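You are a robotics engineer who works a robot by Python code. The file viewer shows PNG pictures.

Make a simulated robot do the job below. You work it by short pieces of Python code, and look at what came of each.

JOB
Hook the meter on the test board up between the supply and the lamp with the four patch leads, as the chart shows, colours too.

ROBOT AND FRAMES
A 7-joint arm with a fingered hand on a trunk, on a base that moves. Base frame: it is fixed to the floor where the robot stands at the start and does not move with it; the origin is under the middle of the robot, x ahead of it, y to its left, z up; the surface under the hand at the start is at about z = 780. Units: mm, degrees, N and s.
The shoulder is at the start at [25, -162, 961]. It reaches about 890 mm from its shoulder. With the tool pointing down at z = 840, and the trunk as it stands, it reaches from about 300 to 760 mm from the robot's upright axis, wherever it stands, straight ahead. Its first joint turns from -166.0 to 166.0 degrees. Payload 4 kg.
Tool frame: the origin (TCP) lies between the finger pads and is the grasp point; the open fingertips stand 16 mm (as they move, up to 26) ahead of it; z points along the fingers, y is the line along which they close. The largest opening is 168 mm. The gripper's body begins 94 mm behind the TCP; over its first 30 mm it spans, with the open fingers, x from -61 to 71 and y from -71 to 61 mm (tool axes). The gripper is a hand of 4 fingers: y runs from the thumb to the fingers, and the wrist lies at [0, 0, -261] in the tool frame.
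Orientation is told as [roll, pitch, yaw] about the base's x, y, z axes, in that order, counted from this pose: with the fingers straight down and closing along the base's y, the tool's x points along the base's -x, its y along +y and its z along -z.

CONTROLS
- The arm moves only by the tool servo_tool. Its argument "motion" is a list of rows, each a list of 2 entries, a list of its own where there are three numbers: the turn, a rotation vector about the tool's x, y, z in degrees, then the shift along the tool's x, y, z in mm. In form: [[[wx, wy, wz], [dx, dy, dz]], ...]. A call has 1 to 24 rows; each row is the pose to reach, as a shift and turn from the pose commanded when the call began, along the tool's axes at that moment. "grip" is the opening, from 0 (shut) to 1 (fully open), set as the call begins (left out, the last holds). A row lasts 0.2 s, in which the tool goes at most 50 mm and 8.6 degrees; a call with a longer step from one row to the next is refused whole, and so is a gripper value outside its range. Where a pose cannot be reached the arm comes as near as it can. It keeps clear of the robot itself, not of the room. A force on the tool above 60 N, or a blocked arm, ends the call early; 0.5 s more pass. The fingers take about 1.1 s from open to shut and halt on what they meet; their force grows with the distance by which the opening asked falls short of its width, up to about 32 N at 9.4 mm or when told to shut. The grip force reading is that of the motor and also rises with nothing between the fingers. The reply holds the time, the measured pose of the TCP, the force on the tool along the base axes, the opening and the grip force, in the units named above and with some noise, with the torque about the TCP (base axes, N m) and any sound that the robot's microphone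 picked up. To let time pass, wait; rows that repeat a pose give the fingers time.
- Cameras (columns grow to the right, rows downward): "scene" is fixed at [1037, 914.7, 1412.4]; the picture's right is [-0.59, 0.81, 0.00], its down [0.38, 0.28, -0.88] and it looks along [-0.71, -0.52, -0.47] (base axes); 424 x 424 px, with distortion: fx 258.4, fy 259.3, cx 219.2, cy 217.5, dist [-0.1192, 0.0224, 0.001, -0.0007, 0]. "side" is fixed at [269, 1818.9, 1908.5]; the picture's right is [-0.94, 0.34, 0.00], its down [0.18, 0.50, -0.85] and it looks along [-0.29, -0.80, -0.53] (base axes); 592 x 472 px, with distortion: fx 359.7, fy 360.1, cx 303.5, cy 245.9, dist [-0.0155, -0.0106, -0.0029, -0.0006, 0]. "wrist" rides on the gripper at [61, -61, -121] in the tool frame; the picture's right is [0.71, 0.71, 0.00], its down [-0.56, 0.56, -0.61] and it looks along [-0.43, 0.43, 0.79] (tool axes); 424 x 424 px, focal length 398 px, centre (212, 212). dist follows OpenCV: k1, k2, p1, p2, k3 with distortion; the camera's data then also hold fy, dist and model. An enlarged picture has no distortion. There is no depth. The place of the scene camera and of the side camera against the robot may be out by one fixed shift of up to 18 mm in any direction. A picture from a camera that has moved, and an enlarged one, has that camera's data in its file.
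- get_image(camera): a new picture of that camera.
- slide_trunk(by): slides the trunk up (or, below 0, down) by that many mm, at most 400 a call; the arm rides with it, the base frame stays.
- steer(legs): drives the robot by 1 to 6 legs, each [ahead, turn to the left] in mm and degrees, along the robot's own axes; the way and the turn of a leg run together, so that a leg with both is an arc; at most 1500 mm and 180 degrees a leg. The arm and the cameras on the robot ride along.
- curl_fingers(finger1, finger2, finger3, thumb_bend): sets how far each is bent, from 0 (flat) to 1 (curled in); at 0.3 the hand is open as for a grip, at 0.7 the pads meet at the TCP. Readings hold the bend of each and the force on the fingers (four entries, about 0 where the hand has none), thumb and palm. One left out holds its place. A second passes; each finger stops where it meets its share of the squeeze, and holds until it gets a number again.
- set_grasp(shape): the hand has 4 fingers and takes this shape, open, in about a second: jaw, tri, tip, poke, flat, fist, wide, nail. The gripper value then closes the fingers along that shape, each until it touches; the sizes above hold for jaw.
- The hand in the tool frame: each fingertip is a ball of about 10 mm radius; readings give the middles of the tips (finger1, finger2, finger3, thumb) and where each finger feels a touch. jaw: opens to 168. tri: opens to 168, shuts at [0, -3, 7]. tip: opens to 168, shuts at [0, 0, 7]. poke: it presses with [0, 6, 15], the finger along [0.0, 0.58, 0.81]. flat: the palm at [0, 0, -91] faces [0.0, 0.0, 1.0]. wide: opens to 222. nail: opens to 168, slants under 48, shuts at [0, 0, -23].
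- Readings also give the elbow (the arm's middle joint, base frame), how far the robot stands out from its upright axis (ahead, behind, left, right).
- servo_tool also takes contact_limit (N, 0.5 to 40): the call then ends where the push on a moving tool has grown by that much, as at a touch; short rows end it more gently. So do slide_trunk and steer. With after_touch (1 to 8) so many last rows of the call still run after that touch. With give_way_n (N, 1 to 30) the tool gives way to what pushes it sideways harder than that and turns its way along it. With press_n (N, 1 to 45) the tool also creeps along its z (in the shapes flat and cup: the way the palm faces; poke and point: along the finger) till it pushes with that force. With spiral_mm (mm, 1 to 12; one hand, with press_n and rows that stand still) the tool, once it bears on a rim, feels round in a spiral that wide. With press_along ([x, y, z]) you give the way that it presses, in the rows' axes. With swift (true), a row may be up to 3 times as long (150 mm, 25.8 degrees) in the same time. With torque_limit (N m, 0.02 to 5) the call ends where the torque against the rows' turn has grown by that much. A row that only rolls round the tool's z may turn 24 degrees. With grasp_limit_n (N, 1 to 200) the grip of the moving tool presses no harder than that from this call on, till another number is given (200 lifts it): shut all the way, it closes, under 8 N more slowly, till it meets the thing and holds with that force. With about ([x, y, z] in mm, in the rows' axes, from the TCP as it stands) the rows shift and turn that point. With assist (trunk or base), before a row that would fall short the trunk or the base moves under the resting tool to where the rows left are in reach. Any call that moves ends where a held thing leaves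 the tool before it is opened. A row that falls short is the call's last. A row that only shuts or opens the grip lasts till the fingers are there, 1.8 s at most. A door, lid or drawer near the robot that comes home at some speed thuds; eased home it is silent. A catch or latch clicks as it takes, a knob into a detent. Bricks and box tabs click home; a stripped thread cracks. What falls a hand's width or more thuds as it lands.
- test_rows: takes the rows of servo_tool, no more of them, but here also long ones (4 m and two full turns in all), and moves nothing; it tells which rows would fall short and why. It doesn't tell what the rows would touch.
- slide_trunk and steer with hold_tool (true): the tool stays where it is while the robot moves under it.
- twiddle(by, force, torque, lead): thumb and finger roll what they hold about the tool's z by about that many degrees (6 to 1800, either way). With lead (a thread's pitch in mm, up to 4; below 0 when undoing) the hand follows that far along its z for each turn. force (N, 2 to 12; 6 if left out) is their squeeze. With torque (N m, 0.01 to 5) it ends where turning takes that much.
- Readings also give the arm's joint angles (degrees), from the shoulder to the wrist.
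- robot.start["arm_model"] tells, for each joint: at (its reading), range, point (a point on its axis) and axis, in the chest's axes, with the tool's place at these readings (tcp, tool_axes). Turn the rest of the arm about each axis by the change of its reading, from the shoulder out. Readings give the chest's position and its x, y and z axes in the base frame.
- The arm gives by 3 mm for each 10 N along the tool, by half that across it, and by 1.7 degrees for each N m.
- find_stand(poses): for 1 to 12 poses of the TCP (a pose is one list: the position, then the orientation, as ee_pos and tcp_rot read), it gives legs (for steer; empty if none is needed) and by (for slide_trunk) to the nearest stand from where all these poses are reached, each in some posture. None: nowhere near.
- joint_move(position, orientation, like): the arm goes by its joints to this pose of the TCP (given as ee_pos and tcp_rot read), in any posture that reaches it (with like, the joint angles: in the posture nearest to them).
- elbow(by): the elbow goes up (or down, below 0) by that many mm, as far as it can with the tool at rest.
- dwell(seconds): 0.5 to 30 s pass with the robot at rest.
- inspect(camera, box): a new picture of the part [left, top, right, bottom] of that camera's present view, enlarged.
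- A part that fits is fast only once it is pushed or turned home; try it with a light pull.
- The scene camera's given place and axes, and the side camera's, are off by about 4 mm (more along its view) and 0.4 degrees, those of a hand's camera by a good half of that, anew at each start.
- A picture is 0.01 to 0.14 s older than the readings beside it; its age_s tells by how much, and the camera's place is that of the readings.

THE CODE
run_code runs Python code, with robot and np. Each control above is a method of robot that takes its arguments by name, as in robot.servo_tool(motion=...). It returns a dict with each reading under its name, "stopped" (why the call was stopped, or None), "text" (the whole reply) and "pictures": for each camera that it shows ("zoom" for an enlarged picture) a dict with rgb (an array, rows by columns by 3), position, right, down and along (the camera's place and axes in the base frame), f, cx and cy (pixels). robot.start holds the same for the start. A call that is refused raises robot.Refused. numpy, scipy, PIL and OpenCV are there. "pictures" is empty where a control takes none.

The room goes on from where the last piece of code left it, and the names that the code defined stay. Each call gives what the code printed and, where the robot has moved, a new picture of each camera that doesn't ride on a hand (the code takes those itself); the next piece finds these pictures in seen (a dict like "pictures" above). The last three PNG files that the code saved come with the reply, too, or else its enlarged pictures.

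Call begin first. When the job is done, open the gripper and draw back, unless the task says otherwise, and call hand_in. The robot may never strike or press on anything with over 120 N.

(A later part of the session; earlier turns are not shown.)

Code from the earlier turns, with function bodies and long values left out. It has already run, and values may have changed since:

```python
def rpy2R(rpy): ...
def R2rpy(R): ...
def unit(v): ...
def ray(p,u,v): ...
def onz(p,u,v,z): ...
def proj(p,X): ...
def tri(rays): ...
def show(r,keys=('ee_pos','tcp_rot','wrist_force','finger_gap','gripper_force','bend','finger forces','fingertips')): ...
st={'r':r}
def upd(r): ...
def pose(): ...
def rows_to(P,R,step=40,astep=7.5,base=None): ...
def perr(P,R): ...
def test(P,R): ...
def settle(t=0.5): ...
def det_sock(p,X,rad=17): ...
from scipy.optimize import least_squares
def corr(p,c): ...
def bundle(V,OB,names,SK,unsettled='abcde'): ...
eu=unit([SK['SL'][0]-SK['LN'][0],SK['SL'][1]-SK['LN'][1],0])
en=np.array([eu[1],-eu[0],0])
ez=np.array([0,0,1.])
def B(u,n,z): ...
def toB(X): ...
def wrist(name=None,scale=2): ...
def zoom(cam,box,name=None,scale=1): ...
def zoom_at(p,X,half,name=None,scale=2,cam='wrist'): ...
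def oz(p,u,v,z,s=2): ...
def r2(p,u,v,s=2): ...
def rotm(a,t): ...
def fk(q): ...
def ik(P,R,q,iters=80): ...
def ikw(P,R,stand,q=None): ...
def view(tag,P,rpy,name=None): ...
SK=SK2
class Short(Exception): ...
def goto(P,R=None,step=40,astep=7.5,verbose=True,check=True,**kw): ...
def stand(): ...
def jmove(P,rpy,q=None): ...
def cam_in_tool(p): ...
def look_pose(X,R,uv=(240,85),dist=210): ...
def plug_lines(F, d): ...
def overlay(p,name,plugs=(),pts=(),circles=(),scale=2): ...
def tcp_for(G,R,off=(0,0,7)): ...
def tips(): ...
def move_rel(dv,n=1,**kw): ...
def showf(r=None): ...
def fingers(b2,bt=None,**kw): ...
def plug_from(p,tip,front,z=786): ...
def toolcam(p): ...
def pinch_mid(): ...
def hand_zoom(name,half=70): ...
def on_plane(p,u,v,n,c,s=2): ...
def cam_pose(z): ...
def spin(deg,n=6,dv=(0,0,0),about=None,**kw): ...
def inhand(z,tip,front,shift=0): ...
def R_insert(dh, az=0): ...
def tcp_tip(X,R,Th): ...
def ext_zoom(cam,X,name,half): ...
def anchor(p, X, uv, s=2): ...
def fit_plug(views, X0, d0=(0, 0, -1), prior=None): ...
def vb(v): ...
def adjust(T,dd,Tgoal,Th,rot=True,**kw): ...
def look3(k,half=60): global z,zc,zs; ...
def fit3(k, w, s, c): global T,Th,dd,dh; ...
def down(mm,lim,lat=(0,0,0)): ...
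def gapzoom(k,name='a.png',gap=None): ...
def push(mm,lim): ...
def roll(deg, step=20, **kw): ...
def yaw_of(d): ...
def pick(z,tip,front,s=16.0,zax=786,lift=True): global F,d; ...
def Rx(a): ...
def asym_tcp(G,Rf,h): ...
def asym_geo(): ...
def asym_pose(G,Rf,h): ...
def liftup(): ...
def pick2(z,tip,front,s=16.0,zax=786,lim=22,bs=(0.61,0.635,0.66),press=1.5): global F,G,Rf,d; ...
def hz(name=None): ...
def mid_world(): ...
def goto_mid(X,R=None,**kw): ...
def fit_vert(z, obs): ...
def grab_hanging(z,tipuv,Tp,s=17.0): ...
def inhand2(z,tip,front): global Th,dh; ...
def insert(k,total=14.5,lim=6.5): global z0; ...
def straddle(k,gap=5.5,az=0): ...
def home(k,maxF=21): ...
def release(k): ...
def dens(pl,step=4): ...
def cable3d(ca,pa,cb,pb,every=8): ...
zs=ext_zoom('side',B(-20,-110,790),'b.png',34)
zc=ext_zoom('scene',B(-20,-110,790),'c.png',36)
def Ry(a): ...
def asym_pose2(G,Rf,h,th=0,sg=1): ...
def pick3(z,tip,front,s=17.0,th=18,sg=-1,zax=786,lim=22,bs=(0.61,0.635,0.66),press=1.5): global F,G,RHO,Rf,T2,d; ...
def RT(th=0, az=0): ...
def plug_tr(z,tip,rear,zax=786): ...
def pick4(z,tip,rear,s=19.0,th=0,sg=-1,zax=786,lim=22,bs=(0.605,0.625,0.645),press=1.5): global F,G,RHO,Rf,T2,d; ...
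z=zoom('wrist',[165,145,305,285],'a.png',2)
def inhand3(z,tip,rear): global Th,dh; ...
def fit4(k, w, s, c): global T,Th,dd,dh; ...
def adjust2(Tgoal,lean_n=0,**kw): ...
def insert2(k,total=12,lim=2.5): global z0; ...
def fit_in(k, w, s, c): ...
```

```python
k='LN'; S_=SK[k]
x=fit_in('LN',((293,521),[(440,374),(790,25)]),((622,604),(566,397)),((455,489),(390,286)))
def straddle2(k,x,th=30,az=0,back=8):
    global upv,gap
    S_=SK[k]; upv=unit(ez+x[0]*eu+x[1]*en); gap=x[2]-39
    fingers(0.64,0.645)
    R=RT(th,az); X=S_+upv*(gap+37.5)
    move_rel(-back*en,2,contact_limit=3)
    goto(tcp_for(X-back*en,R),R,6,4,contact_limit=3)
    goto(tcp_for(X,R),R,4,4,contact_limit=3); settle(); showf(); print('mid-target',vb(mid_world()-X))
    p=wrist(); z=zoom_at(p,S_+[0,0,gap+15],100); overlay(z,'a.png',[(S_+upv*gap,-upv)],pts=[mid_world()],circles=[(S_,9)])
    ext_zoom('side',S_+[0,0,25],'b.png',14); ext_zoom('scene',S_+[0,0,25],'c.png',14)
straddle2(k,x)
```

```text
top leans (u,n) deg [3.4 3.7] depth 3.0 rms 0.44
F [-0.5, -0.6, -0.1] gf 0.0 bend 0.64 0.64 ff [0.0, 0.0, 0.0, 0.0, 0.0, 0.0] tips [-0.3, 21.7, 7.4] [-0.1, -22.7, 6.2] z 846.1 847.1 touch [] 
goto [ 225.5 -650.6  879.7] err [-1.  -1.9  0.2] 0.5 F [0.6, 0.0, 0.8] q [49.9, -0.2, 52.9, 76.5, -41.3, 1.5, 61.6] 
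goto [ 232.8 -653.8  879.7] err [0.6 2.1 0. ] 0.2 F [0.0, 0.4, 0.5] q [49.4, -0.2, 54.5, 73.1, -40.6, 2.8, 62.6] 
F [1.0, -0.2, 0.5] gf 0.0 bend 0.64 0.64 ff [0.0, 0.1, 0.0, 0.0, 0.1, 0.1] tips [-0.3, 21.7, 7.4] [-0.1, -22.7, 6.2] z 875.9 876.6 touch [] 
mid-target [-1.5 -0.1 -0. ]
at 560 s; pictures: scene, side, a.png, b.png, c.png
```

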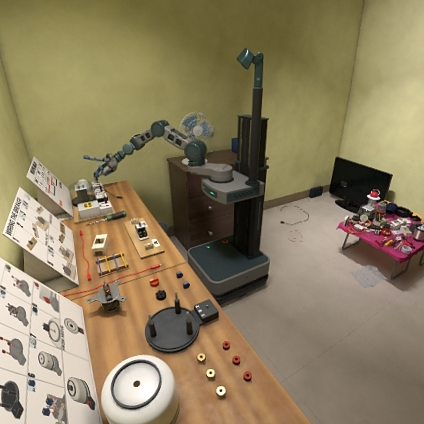

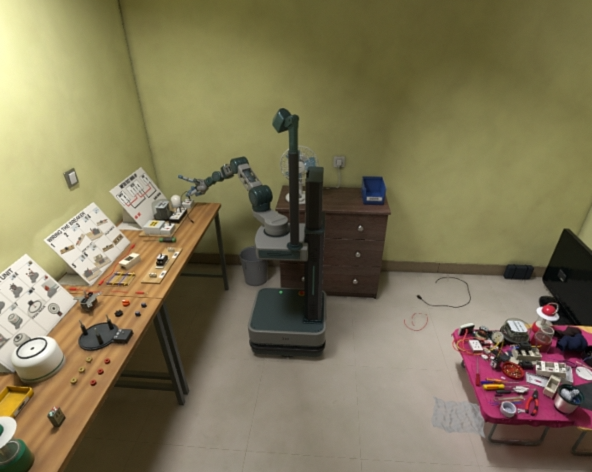

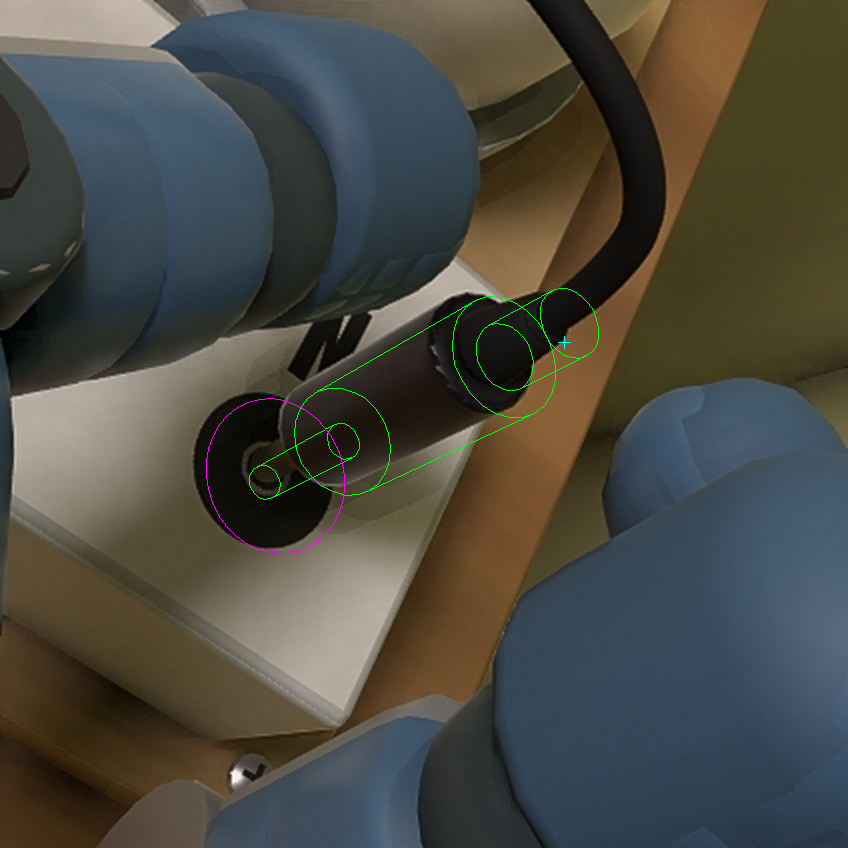

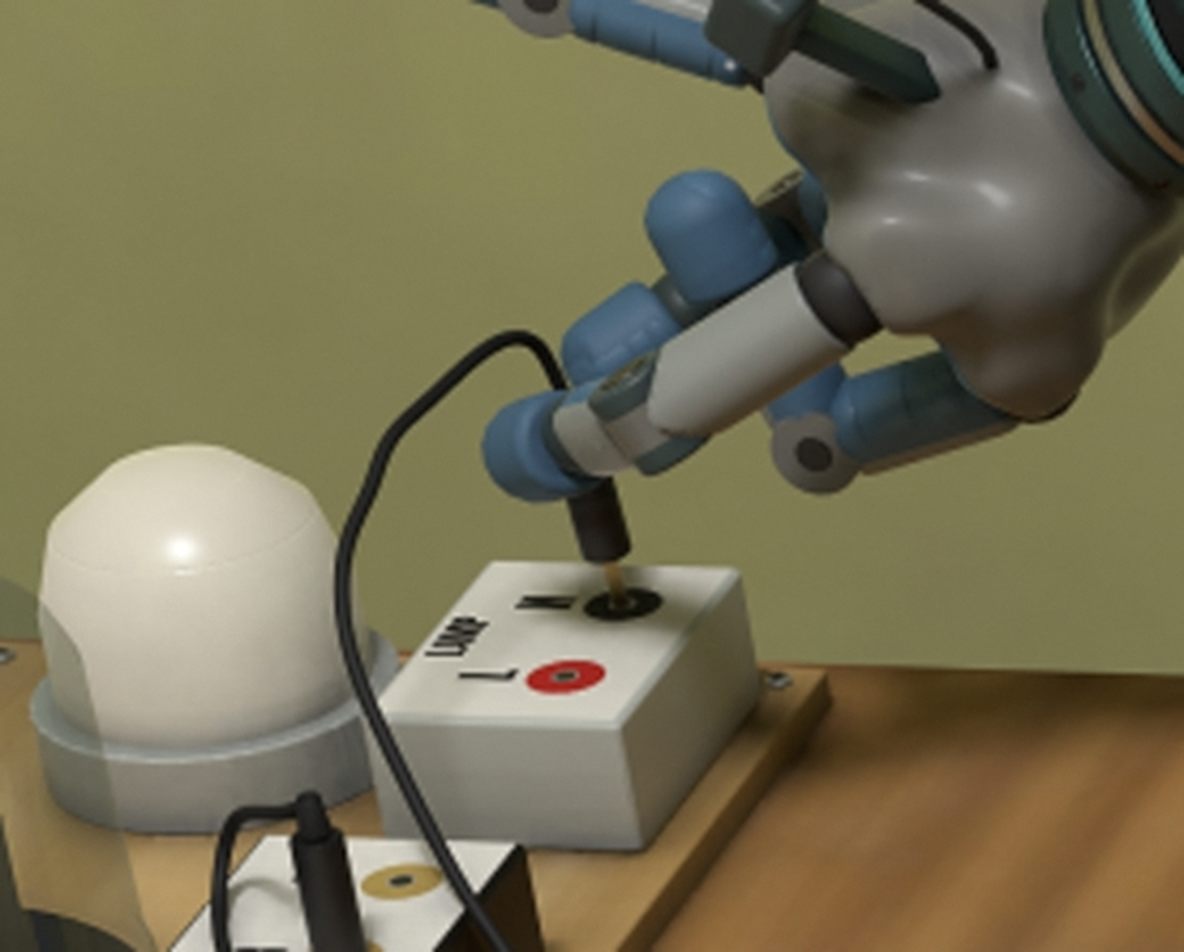

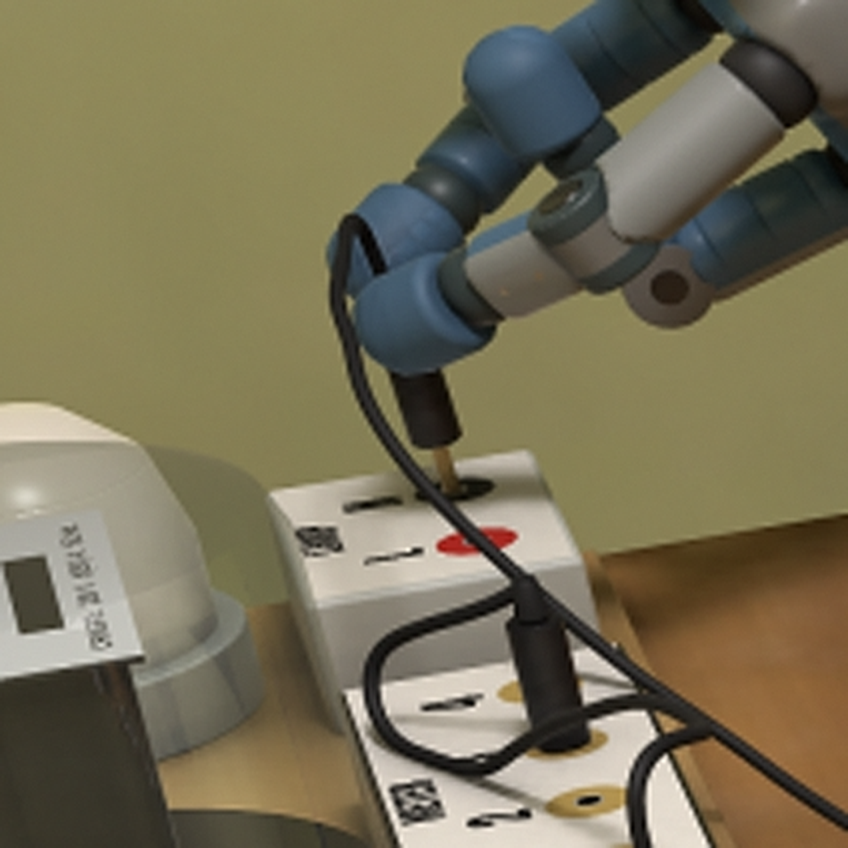

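```python
def home2(k,lat=(0,0,0),maxF=21,nmax=22):
    upd(robot.servo_tool(motion=[[[0,0,0],[0,0,0]]],grasp_limit_n=200))
    fingers(0.70); settle(0.5); showf()
    if np.linalg.norm(lat)>0.2: move_rel(lat,2); settle(); showf()
    snap=False
    for i in range(nmax):
        r=push(2,8); snap|='snap' in r['text']
        h=mid_world()[2]-823.5
        if (snap and r['wrist_force'][2]>14 and h<38) or r['wrist_force'][2]>maxF or h<33 or 'left the tool' in (r['stopped'] or ''): break
    print('SNAP',snap); return snap
move_rel([0,0,-1],1)
home2('LN',lat=-1.0*eu-2.5*en,nmax=6)
p=wrist(); z=zoom_at(p,S_+[0,0,20],100,'a.png'); ext_zoom('side',S_+[0,0,25],'b.png',14); ext_zoom('scene',S_+[0,0,25],'c.png',14)
```

```text
F [0.2, -0.4, 0.3] gf 5.1 bend 0.69 0.7 ff [0.1, 5.3, 0.0, 0.0, 5.3, 0.0] tips [0.3, 9.6, 6.7] [-0.1, -10.7, 6.8] z 875.4 875.0 touch [[-1.0, 3.0, 8.1], [0.3, -2.1, 6.8]] 
F [-0.2, 0.6, 1.0] gf 4.8 bend 0.69 0.7 ff [0.0, 5.0, 0.0, 0.0, 5.2, 0.1] tips [0.1, 10.8, 6.5] [-0.1, -8.7, 6.2] z 875.2 875.1 touch [[-0.9, 4.4, 6.6], [-1.3, -1.8, 7.6]] 
F [-0.2, 0.2, -0.2] gf 5.9 bend 0.69 0.7 ff [0.0, 5.0, 0.0, 0.1, 5.4, 0.1] tips [0.1, 10.8, 6.5] [-0.1, -8.7, 6.2] z 876.0 875.9 touch [[-1.0, 3.6, 6.7], [-1.1, -2.2, 7.1]] 
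tipz 51.7 51.6 Fb [ 0.7 -0.6  2.3] ff [0.1, 5.3, 0.0, 0.1, 5.6, 0.1] [0.1, 10.8, 6.5] [-0.1, -8.7, 6.2]  []
tipz 51.0 50.9 Fb [-0.3  1.   3.8] ff [0.1, 5.5, 0.1, 0.1, 5.8, 0.0] [0.1, 10.8, 6.5] [-0.1, -8.7, 6.2]  []
tipz 46.7 47.1 Fb [-0.1  0.   2.5] ff [0.1, 5.5, 0.0, 0.0, 5.7, 0.1] [-0.1, 12.3, 7.1] [-0.1, -8.7, 6.2]  []
tipz 44.0 44.4 Fb [-1.  -0.5  2.9] ff [0.0, 5.5, 0.0, 0.1, 5.6, 0.0] [-0.1, 12.3, 7.1] [-0.1, -8.7, 6.2]  []
tipz 44.2 44.9 Fb [-0.2  0.5  3.7] ff [0.1, 5.6, 0.1, 0.1, 5.8, 0.0] [-0.2, 12.1, 7.5] [-0.1, -8.7, 6.2]  []
tipz 42.3 42.8 Fb [-0.  -0.5  6.8] ff [0.0, 6.3, 0.0, 0.1, 6.3, 0.1] [-0.4, 11.6, 6.9] [-0.1, -8.7, 6.2]  []
SNAP False
at 568 s; pictures: scene, side, a.png, b.png, c.png
```

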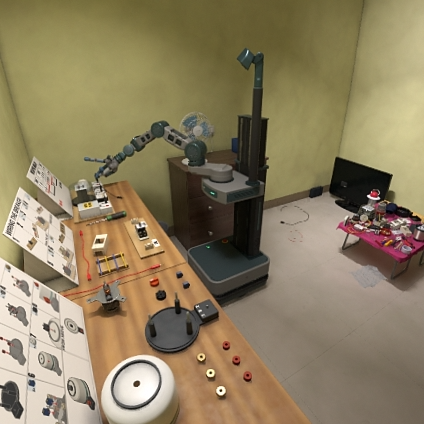

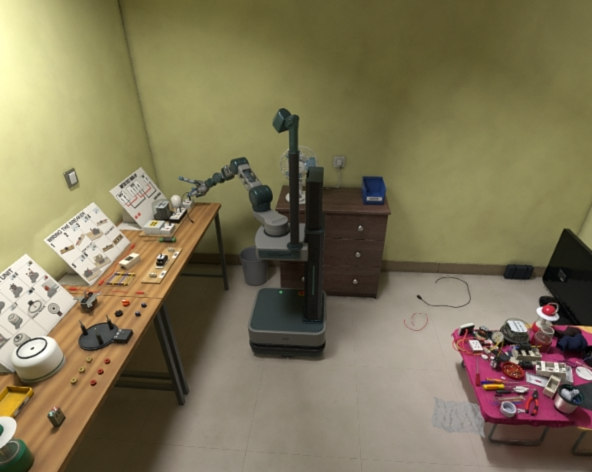

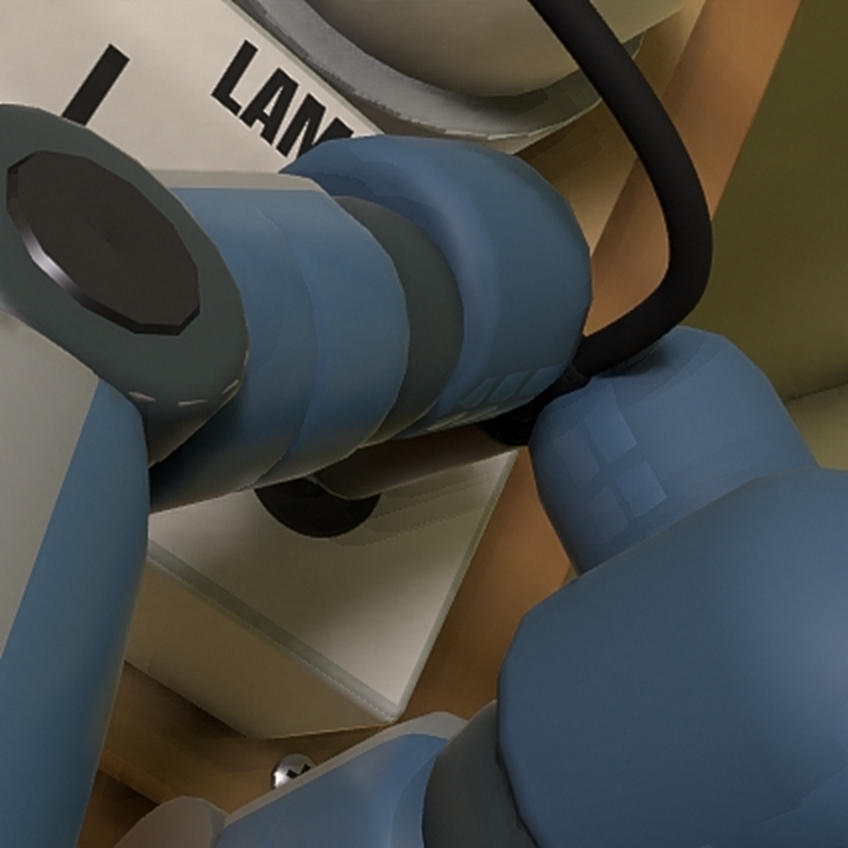

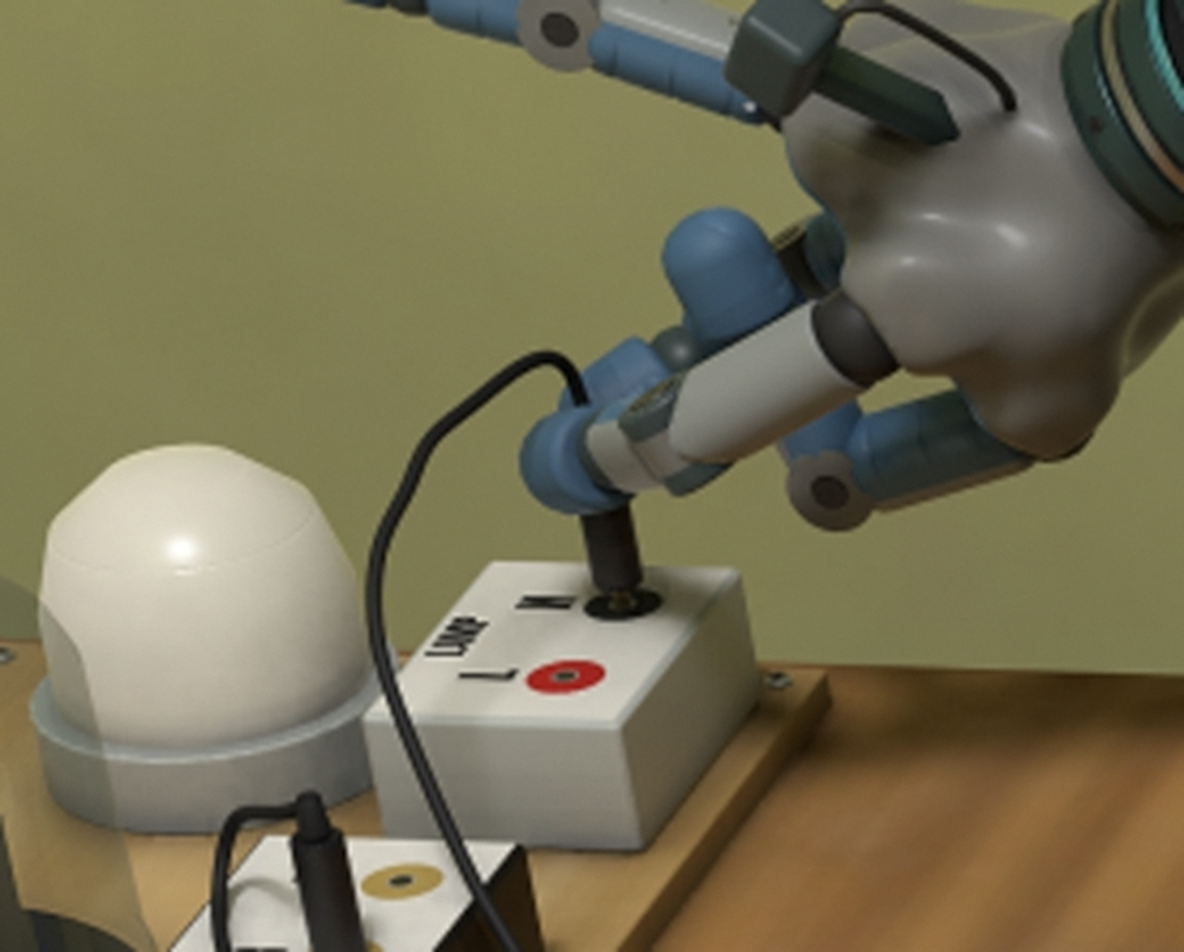

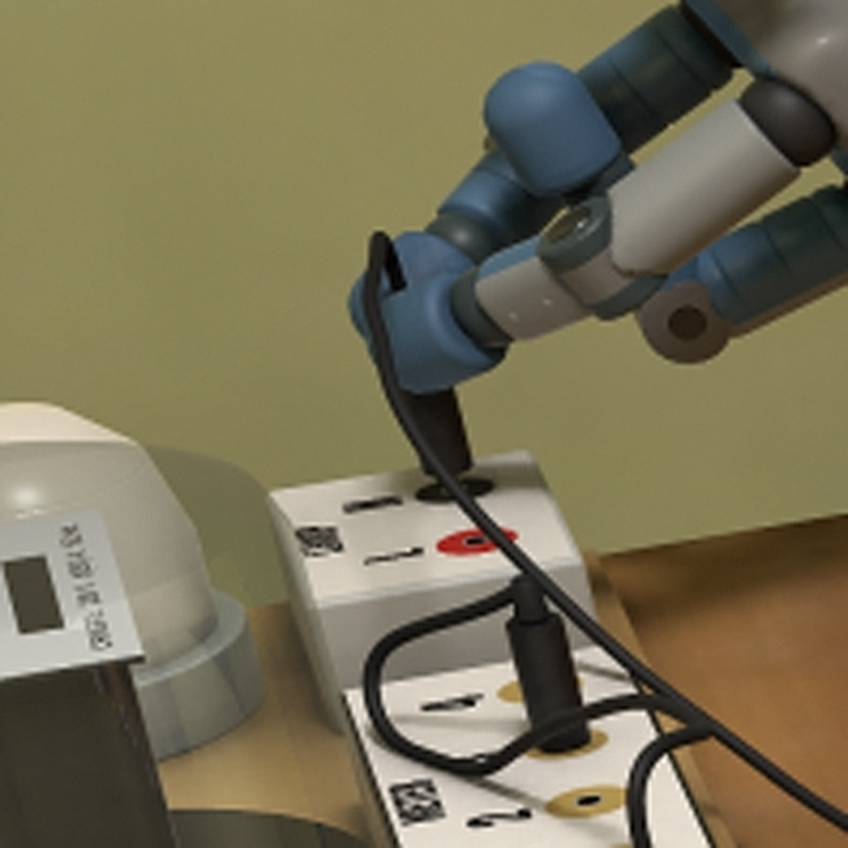

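```python
def push_home(maxF=21,nmax=12,snap=False):
    for i in range(nmax):
        r=push(2,8); snap|='snap' in r['text']
        h=mid_world()[2]-823.5
        if (snap and r['wrist_force'][2]>16 and h<38) or r['wrist_force'][2]>maxF or h<33 or 'left the tool' in (r['stopped'] or ''): break
    print('SNAP',snap); return snap
def release2(k):
    S_=SK[k]
    f=st['r']['wrist_force'][2]
    move_rel([0,0,min(9,max(2,0.45*f))],3); fingers(0.645)
    move_rel(-25*en+10*ez,5,contact_limit=5); showf(); settle()
    gapzoom(k,gap=0.0); ext_zoom('side',S_+[0,0,25],'b.png',10); ext_zoom('scene',S_+[0,0,25],'c.png',10)
push_home(); release2('LN')
```

```text
tipz 41.9 42.4 Fb [0.2 0.5 6.7] ff [0.0, 6.5, 0.0, 0.1, 6.6, 0.1] [-0.4, 11.6, 6.9] [-0.1, -8.7, 6.2]  []
tipz 41.6 41.0 Fb [-0.3  0.7  7.8] ff [0.0, 6.2, 0.1, 0.1, 4.5, 0.0] [0.4, 8.9, 6.9] [0.5, -11.9, 8.0]  []
tipz 41.3 41.1 Fb [-1.1 -0.1  9.9] ff [0.0, 9.3, 0.0, 0.0, 6.8, 0.0] [0.4, 8.9, 6.9] [0.2, -11.7, 6.8]  []
tipz 36.5 37.0 Fb [ 2.6 -0.9  7.8] ff [0.0, 4.6, 0.0, 0.1, 6.3, 0.0] [0.5, 14.0, 7.4] [0.8, -8.2, 6.9]  []
tipz 34.4 34.8 Fb [-1.4  0.2  9.5] ff [0.0, 6.2, 0.0, 0.1, 5.1, 0.0] [-0.1, 9.7, 7.5] [0.1, -12.1, 6.8]  ['heard: snap']
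tipz 33.7 34.6 Fb [ 1.2 -2.2 11.9] ff [0.1, 7.2, 0.1, 0.0, 7.7, 0.0] [-0.7, 10.2, 7.8] [0.1, -11.3, 7.2]  []
tipz 33.7 34.1 Fb [ 0.4 -0.4 14.9] ff [0.0, 11.1, 0.1, 0.0, 10.1, 0.1] [-0.7, 10.2, 7.8] [-0.6, -10.0, 7.1]  []
tipz 33.6 33.8 Fb [ 0.6 -2.  18.4] ff [0.0, 11.6, 0.1, 0.0, 11.8, 0.1] [-0.7, 10.2, 7.8] [-0.6, -10.0, 7.1]  []
SNAP True
F [-0.6, 0.7, -0.6] gf 0.1 bend 0.64 0.64 ff [0.0, 0.0, 0.0, 0.0, 0.0, 0.0] tips [-0.3, 21.1, 7.1] [0.4, -22.9, 7.4] z 855.2 855.6 touch [] 
F [0.4, -0.1, 0.0] gf 0.2 bend 0.64 0.64 ff [0.1, 0.1, 0.0, 0.0, 0.1, 0.0] tips [-0.3, 21.1, 7.1] [-0.2, -21.8, 7.0] z 864.5 864.6 touch []
at 578 s; pictures: scene, side, a.png, b.png, c.png
```

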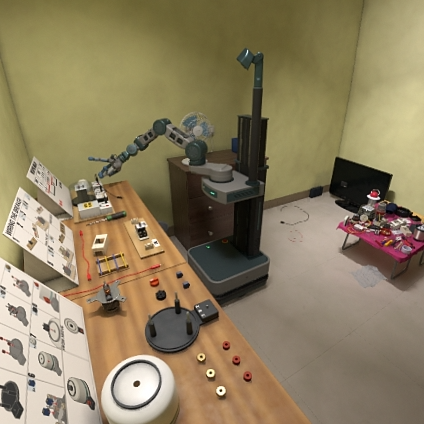

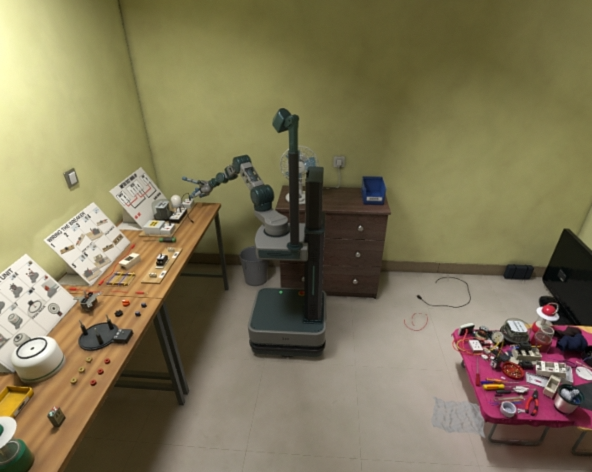

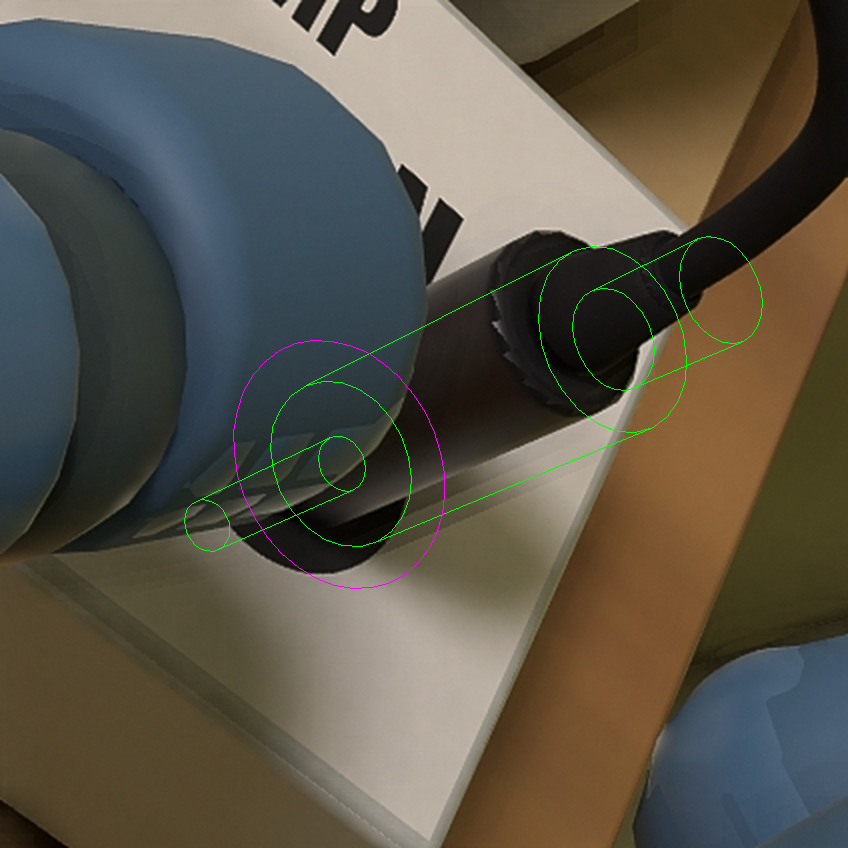

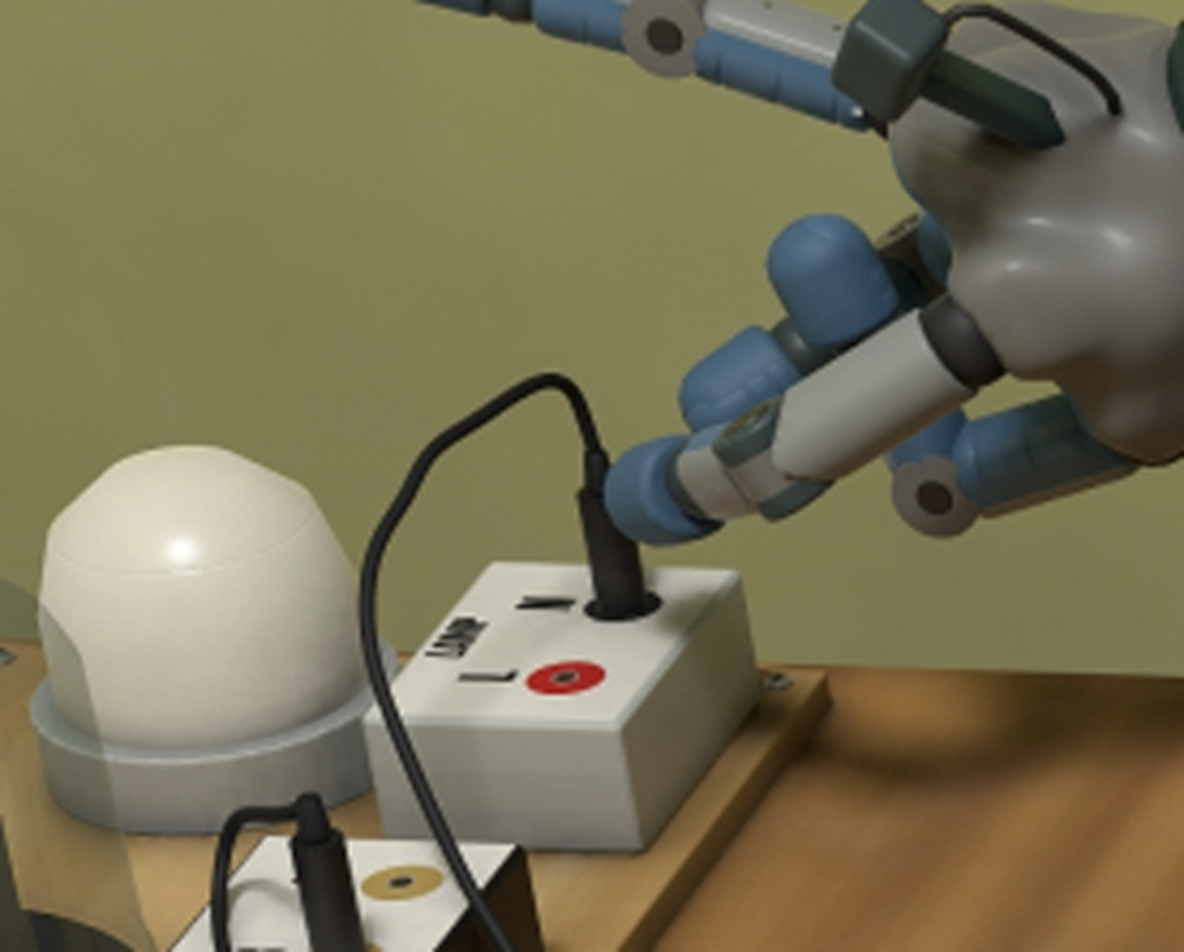

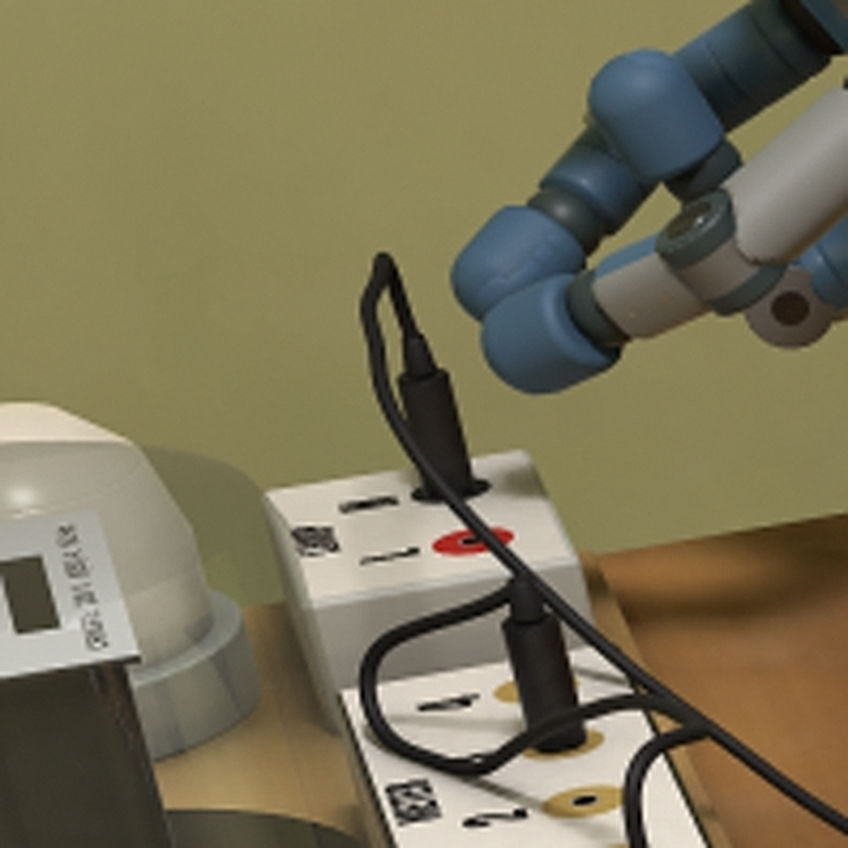

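```python
move_rel(-60*en+90*ez,5); settle()
zs=ext_zoom('side',B(-60,-80,800),'b.png',28); zc=ext_zoom('scene',B(-60,-80,800),'c.png',30)
print(st['r']['joint angles'])
```

```text
[57.3, -1.4, 34.2, 92.6, -45.8, 6.1, 60.2]
at 580 s; pictures: scene, side, b.png, c.png
```

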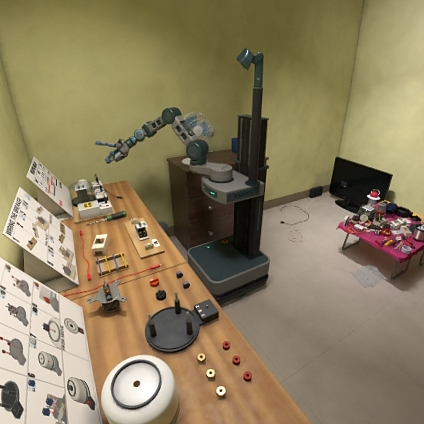

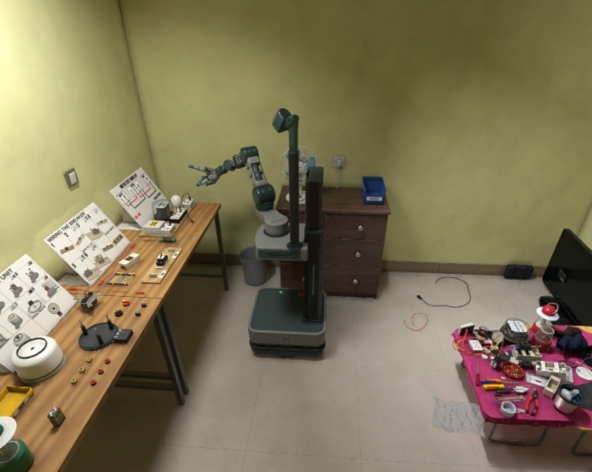

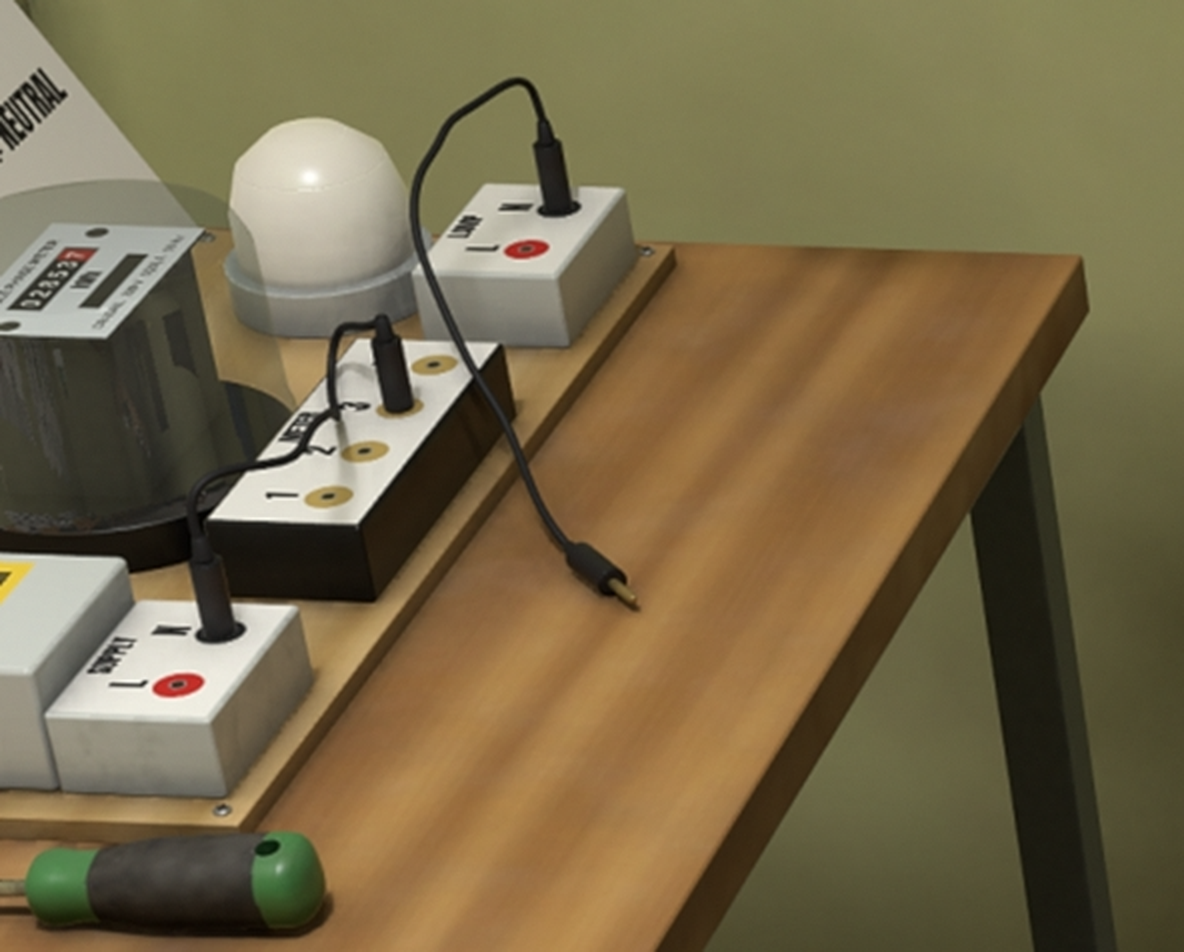

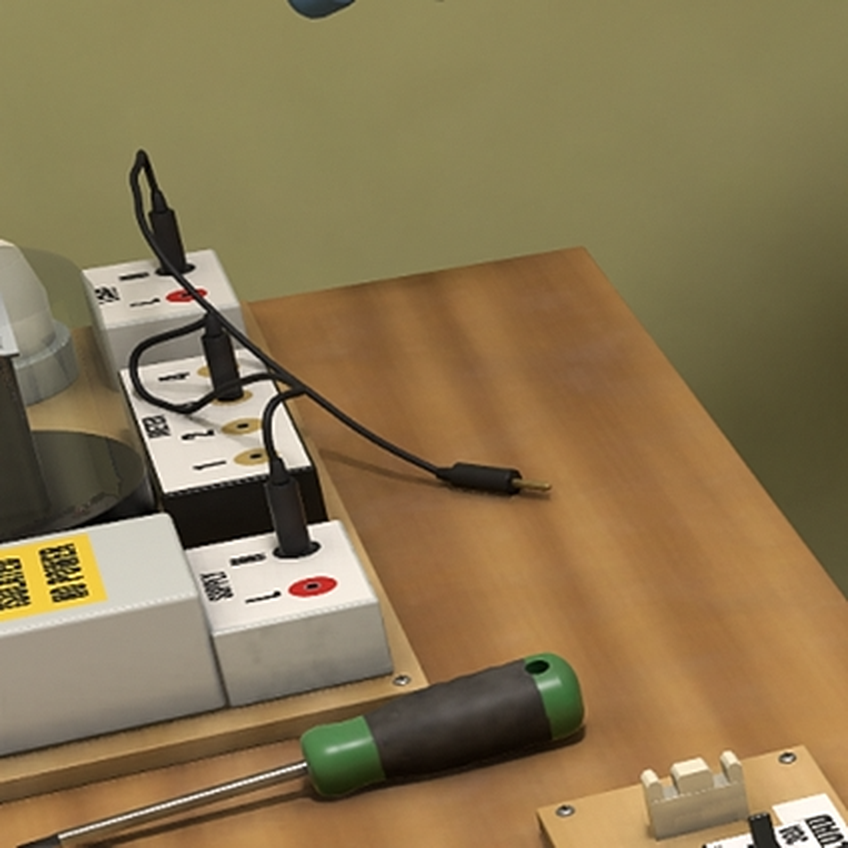

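```python
a_s=anchor(zs,SK['M2'],(365,451)); a_c=anchor(zc,SK['M2'],(241,426))
for nm,ps,pc in (('rear',(577,553),(457,474)),('front',(615,584),(515,482)),('tip',(636,603),(551,488))):
    print(nm,toB(oz(a_s,*ps,786)),toB(oz(a_c,*pc,786)))
Tt=(oz(a_s,636,603,786)+oz(a_c,551,488,786))/2; Q=(oz(a_s,577,553,786)+oz(a_c,457,474,786))/2
d=unit(Tt-Q); G=Tt-37*d; print(toB(G),np.round(vb(d),2).tolist())
T2=np.array([0,-6,-3.9]); RHO=25.9
for sg in (1,-1):
    Rf=rpy2R([0,0,yaw_of(-d)]); P,R=asym_pose2(G,Rf,8,0,sg)
    print(sg,'f1',toB(P+R@[129,0,-18]),toB(P+R@[85,0,-60]),ikw(P+[0,0,60],R,stand()))
```

```text
rear [-30.6 -79.8 786. ] [-29.7 -82.2 786. ]
front [  -6.8 -102.9  786. ] [  -7.2 -102.9  786. ]
tip [   7.6 -115.9  786. ] [   7.8 -115.4  786. ]
[-19.6 -90.7 786. ] [0.74, -0.68, 0.0]
1 f1 [-133.7  -24.2  798.1] [-113.6  -67.5  835.8] (array([ 20.1,  21.9,  34.1,  94.9, -35.9,  42.1, 122.5]), np.float64(3.442950639073207e-13), np.float64(48.14204096842162))
-1 f1 [-95.8  17.2 798.1] [-50.9   1.  835.8] (array([-0.8,  6.4, 56.3, 56.5, 60.8, 71.1, 74.8]), np.float64(56.19176177205693), np.float64(23.195483018008773))
at 580 s; pictures: none, as the robot has not moved
```

```python
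fingers(0.70,0.70)
dn=unit(0.97*eu-0.24*en); Rn=rpy2R([0,0,yaw_of(-dn)])@Rx(12)
X=B(-6,-123,793.5); tp=np.array(st['r']['fingertips'][3])
P=X-Rn@tp
goto(P+[0,0,130],Rn); goto(P+[0,0,30],Rn,20); settle(); print([toB(t) for t in tips()])
p=wrist(); overlay(p,'a.png',[(G+19*d,d)],pts=[X]); ext_zoom('scene',G+[0,0,20],'c.png',20); ext_zoom('side',G+[0,0,20],'b.png',16)
```

```text
F [-0.2, -0.6, 0.0] gf 0.1 bend 0.7 0.7 ff [0.0, 0.0, 0.0, 0.0, 0.0, 0.0] tips [0.7, 9.1, 6.8] [0.6, -9.7, 7.6] z 956.6 956.1 touch [] 
goto [ 213.2 -371.4  928.9] err [-2.3 -0.7  2. ] 0.6 F [0.6, 0.4, 0.1] q [25.3, -1.2, 14.0, 100.5, -12.1, 55.2, 153.5] 
goto [ 213.2 -371.4  828.9] err [-2.4 -1.1 -2.2] 0.4 F [0.4, -0.6, 0.4] q [24.8, -0.6, 23.2, 108.6, -9.7, 38.6, 148.7] 
[array([-129.7, -104.4,  845.1]), array([  -8.6, -139.1,  822.8]), array([ -31.8, -136.5,  883.2]), array([  -4. , -121.1,  825.9])]
at 586 s; pictures: scene, side, a.png, c.png, b.png
```

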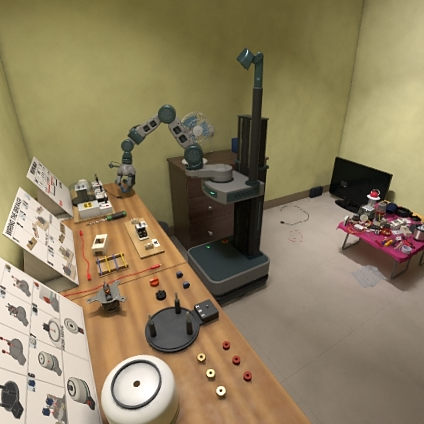

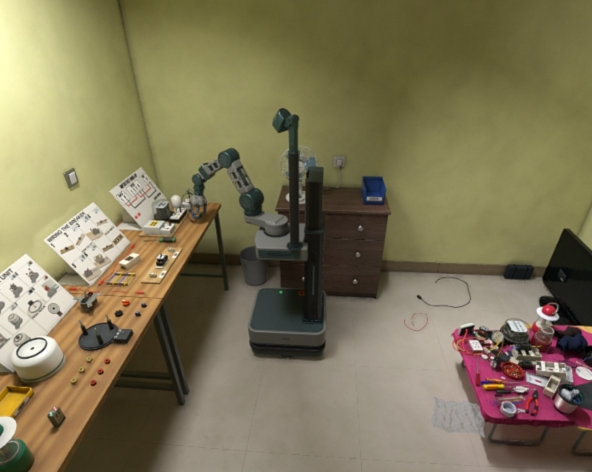

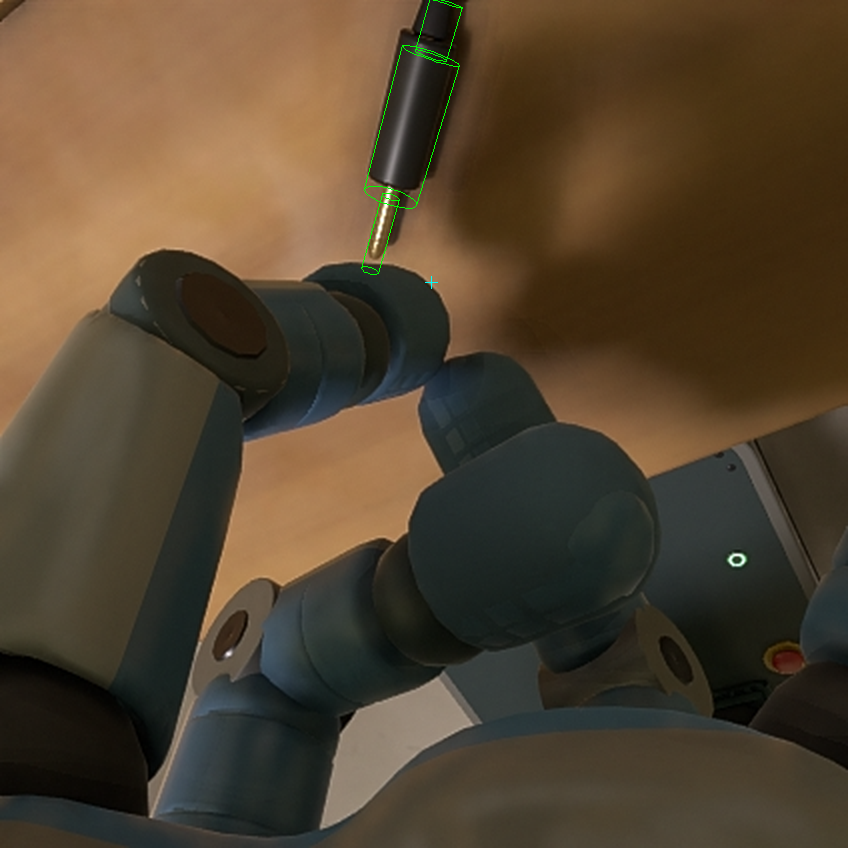

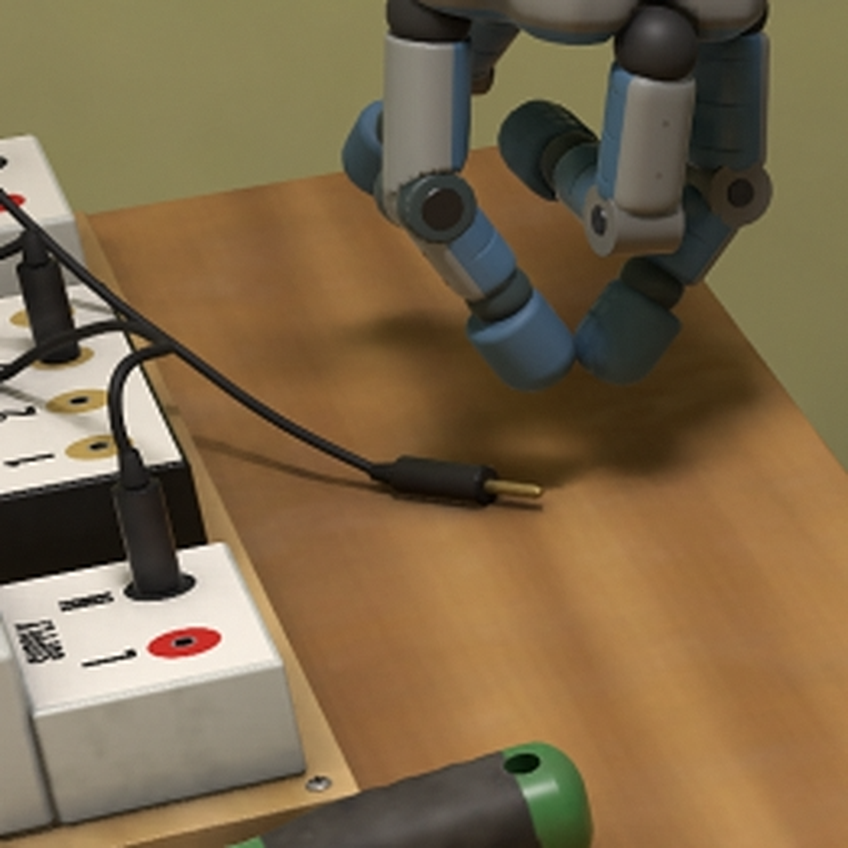

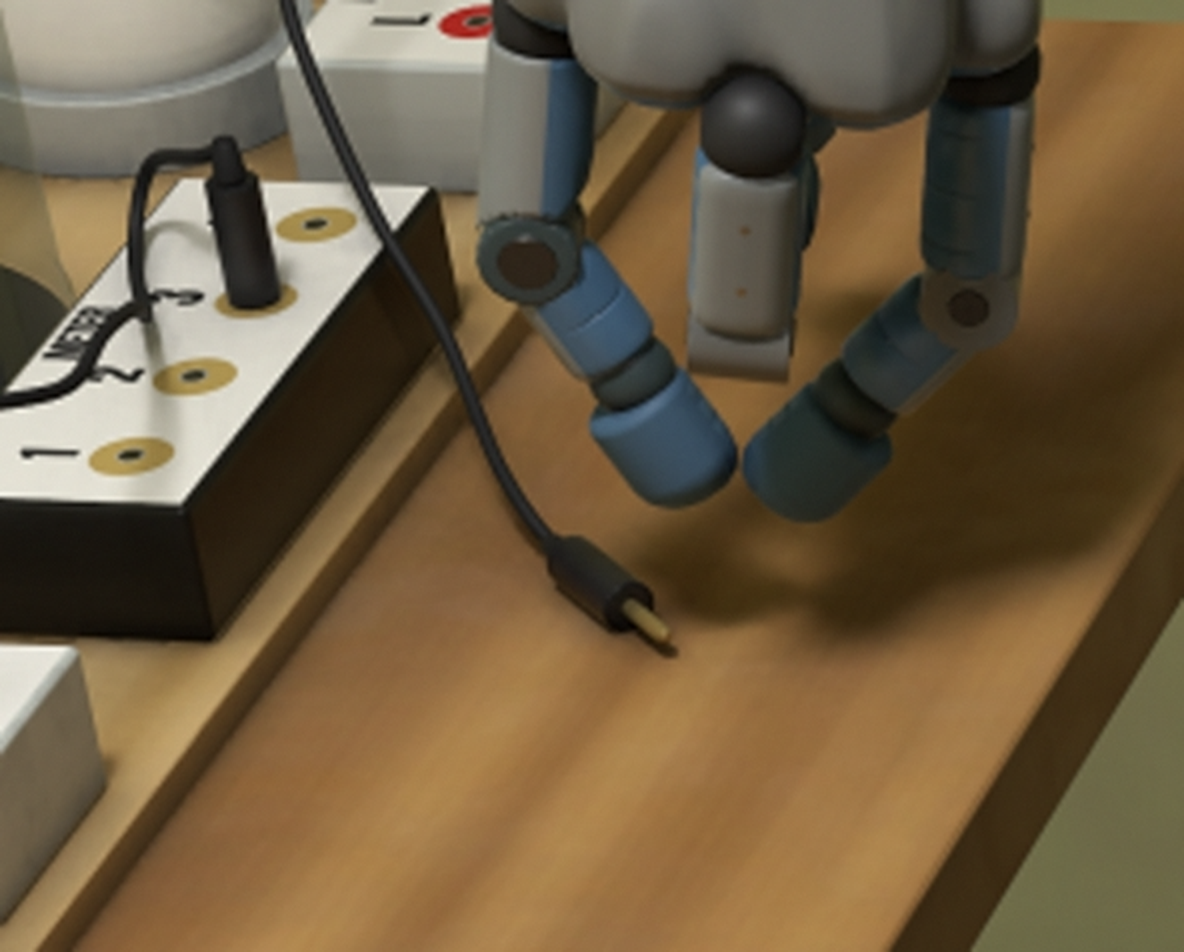

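```python
move_rel(-4*eu+0*en-20*ez,4,contact_limit=3)
r=move_rel([0,0,-14],14,contact_limit=1.5); showf()
move_rel([0,0,1.5],1); showf()
r=move_rel(10*eu+14*en,8,contact_limit=3); showf()
ext_zoom('scene',G+[0,0,20],'c.png',20)
move_rel(-4*eu-5*en+45*ez,5); settle()
p=wrist('a.png'); zs=ext_zoom('side',G+[0,0,20],'b.png',16)
```

```text
F [1.0, 0.0, 0.5] gf 0.5 bend 0.7 0.7 ff [0.0, 0.4, 0.0, 0.0, 0.0, 0.1] tips [0.2, 8.0, 6.7] [0.6, -9.7, 7.6] z 790.4 793.2 touch [[4.1, 10.3, 17.6]] stopped in row 14: the force on the tool changed b
F [-0.2, 0.7, -0.1] gf 0.1 bend 0.7 0.7 ff [0.1, 0.0, 0.2, 0.0, 0.1, 0.0] tips [0.6, 9.9, 7.4] [0.6, -9.7, 7.6] z 791.2 795.1 touch [] 
F [-0.5, -0.4, -0.2] gf 0.1 bend 0.7 0.7 ff [0.0, 0.0, 0.0, 0.0, 0.0, 0.0] tips [0.6, 9.9, 7.4] [0.6, -9.7, 7.6] z 791.7 795.6 touch []
at 595 s; pictures: scene, side, c.png, a.png, b.png
```

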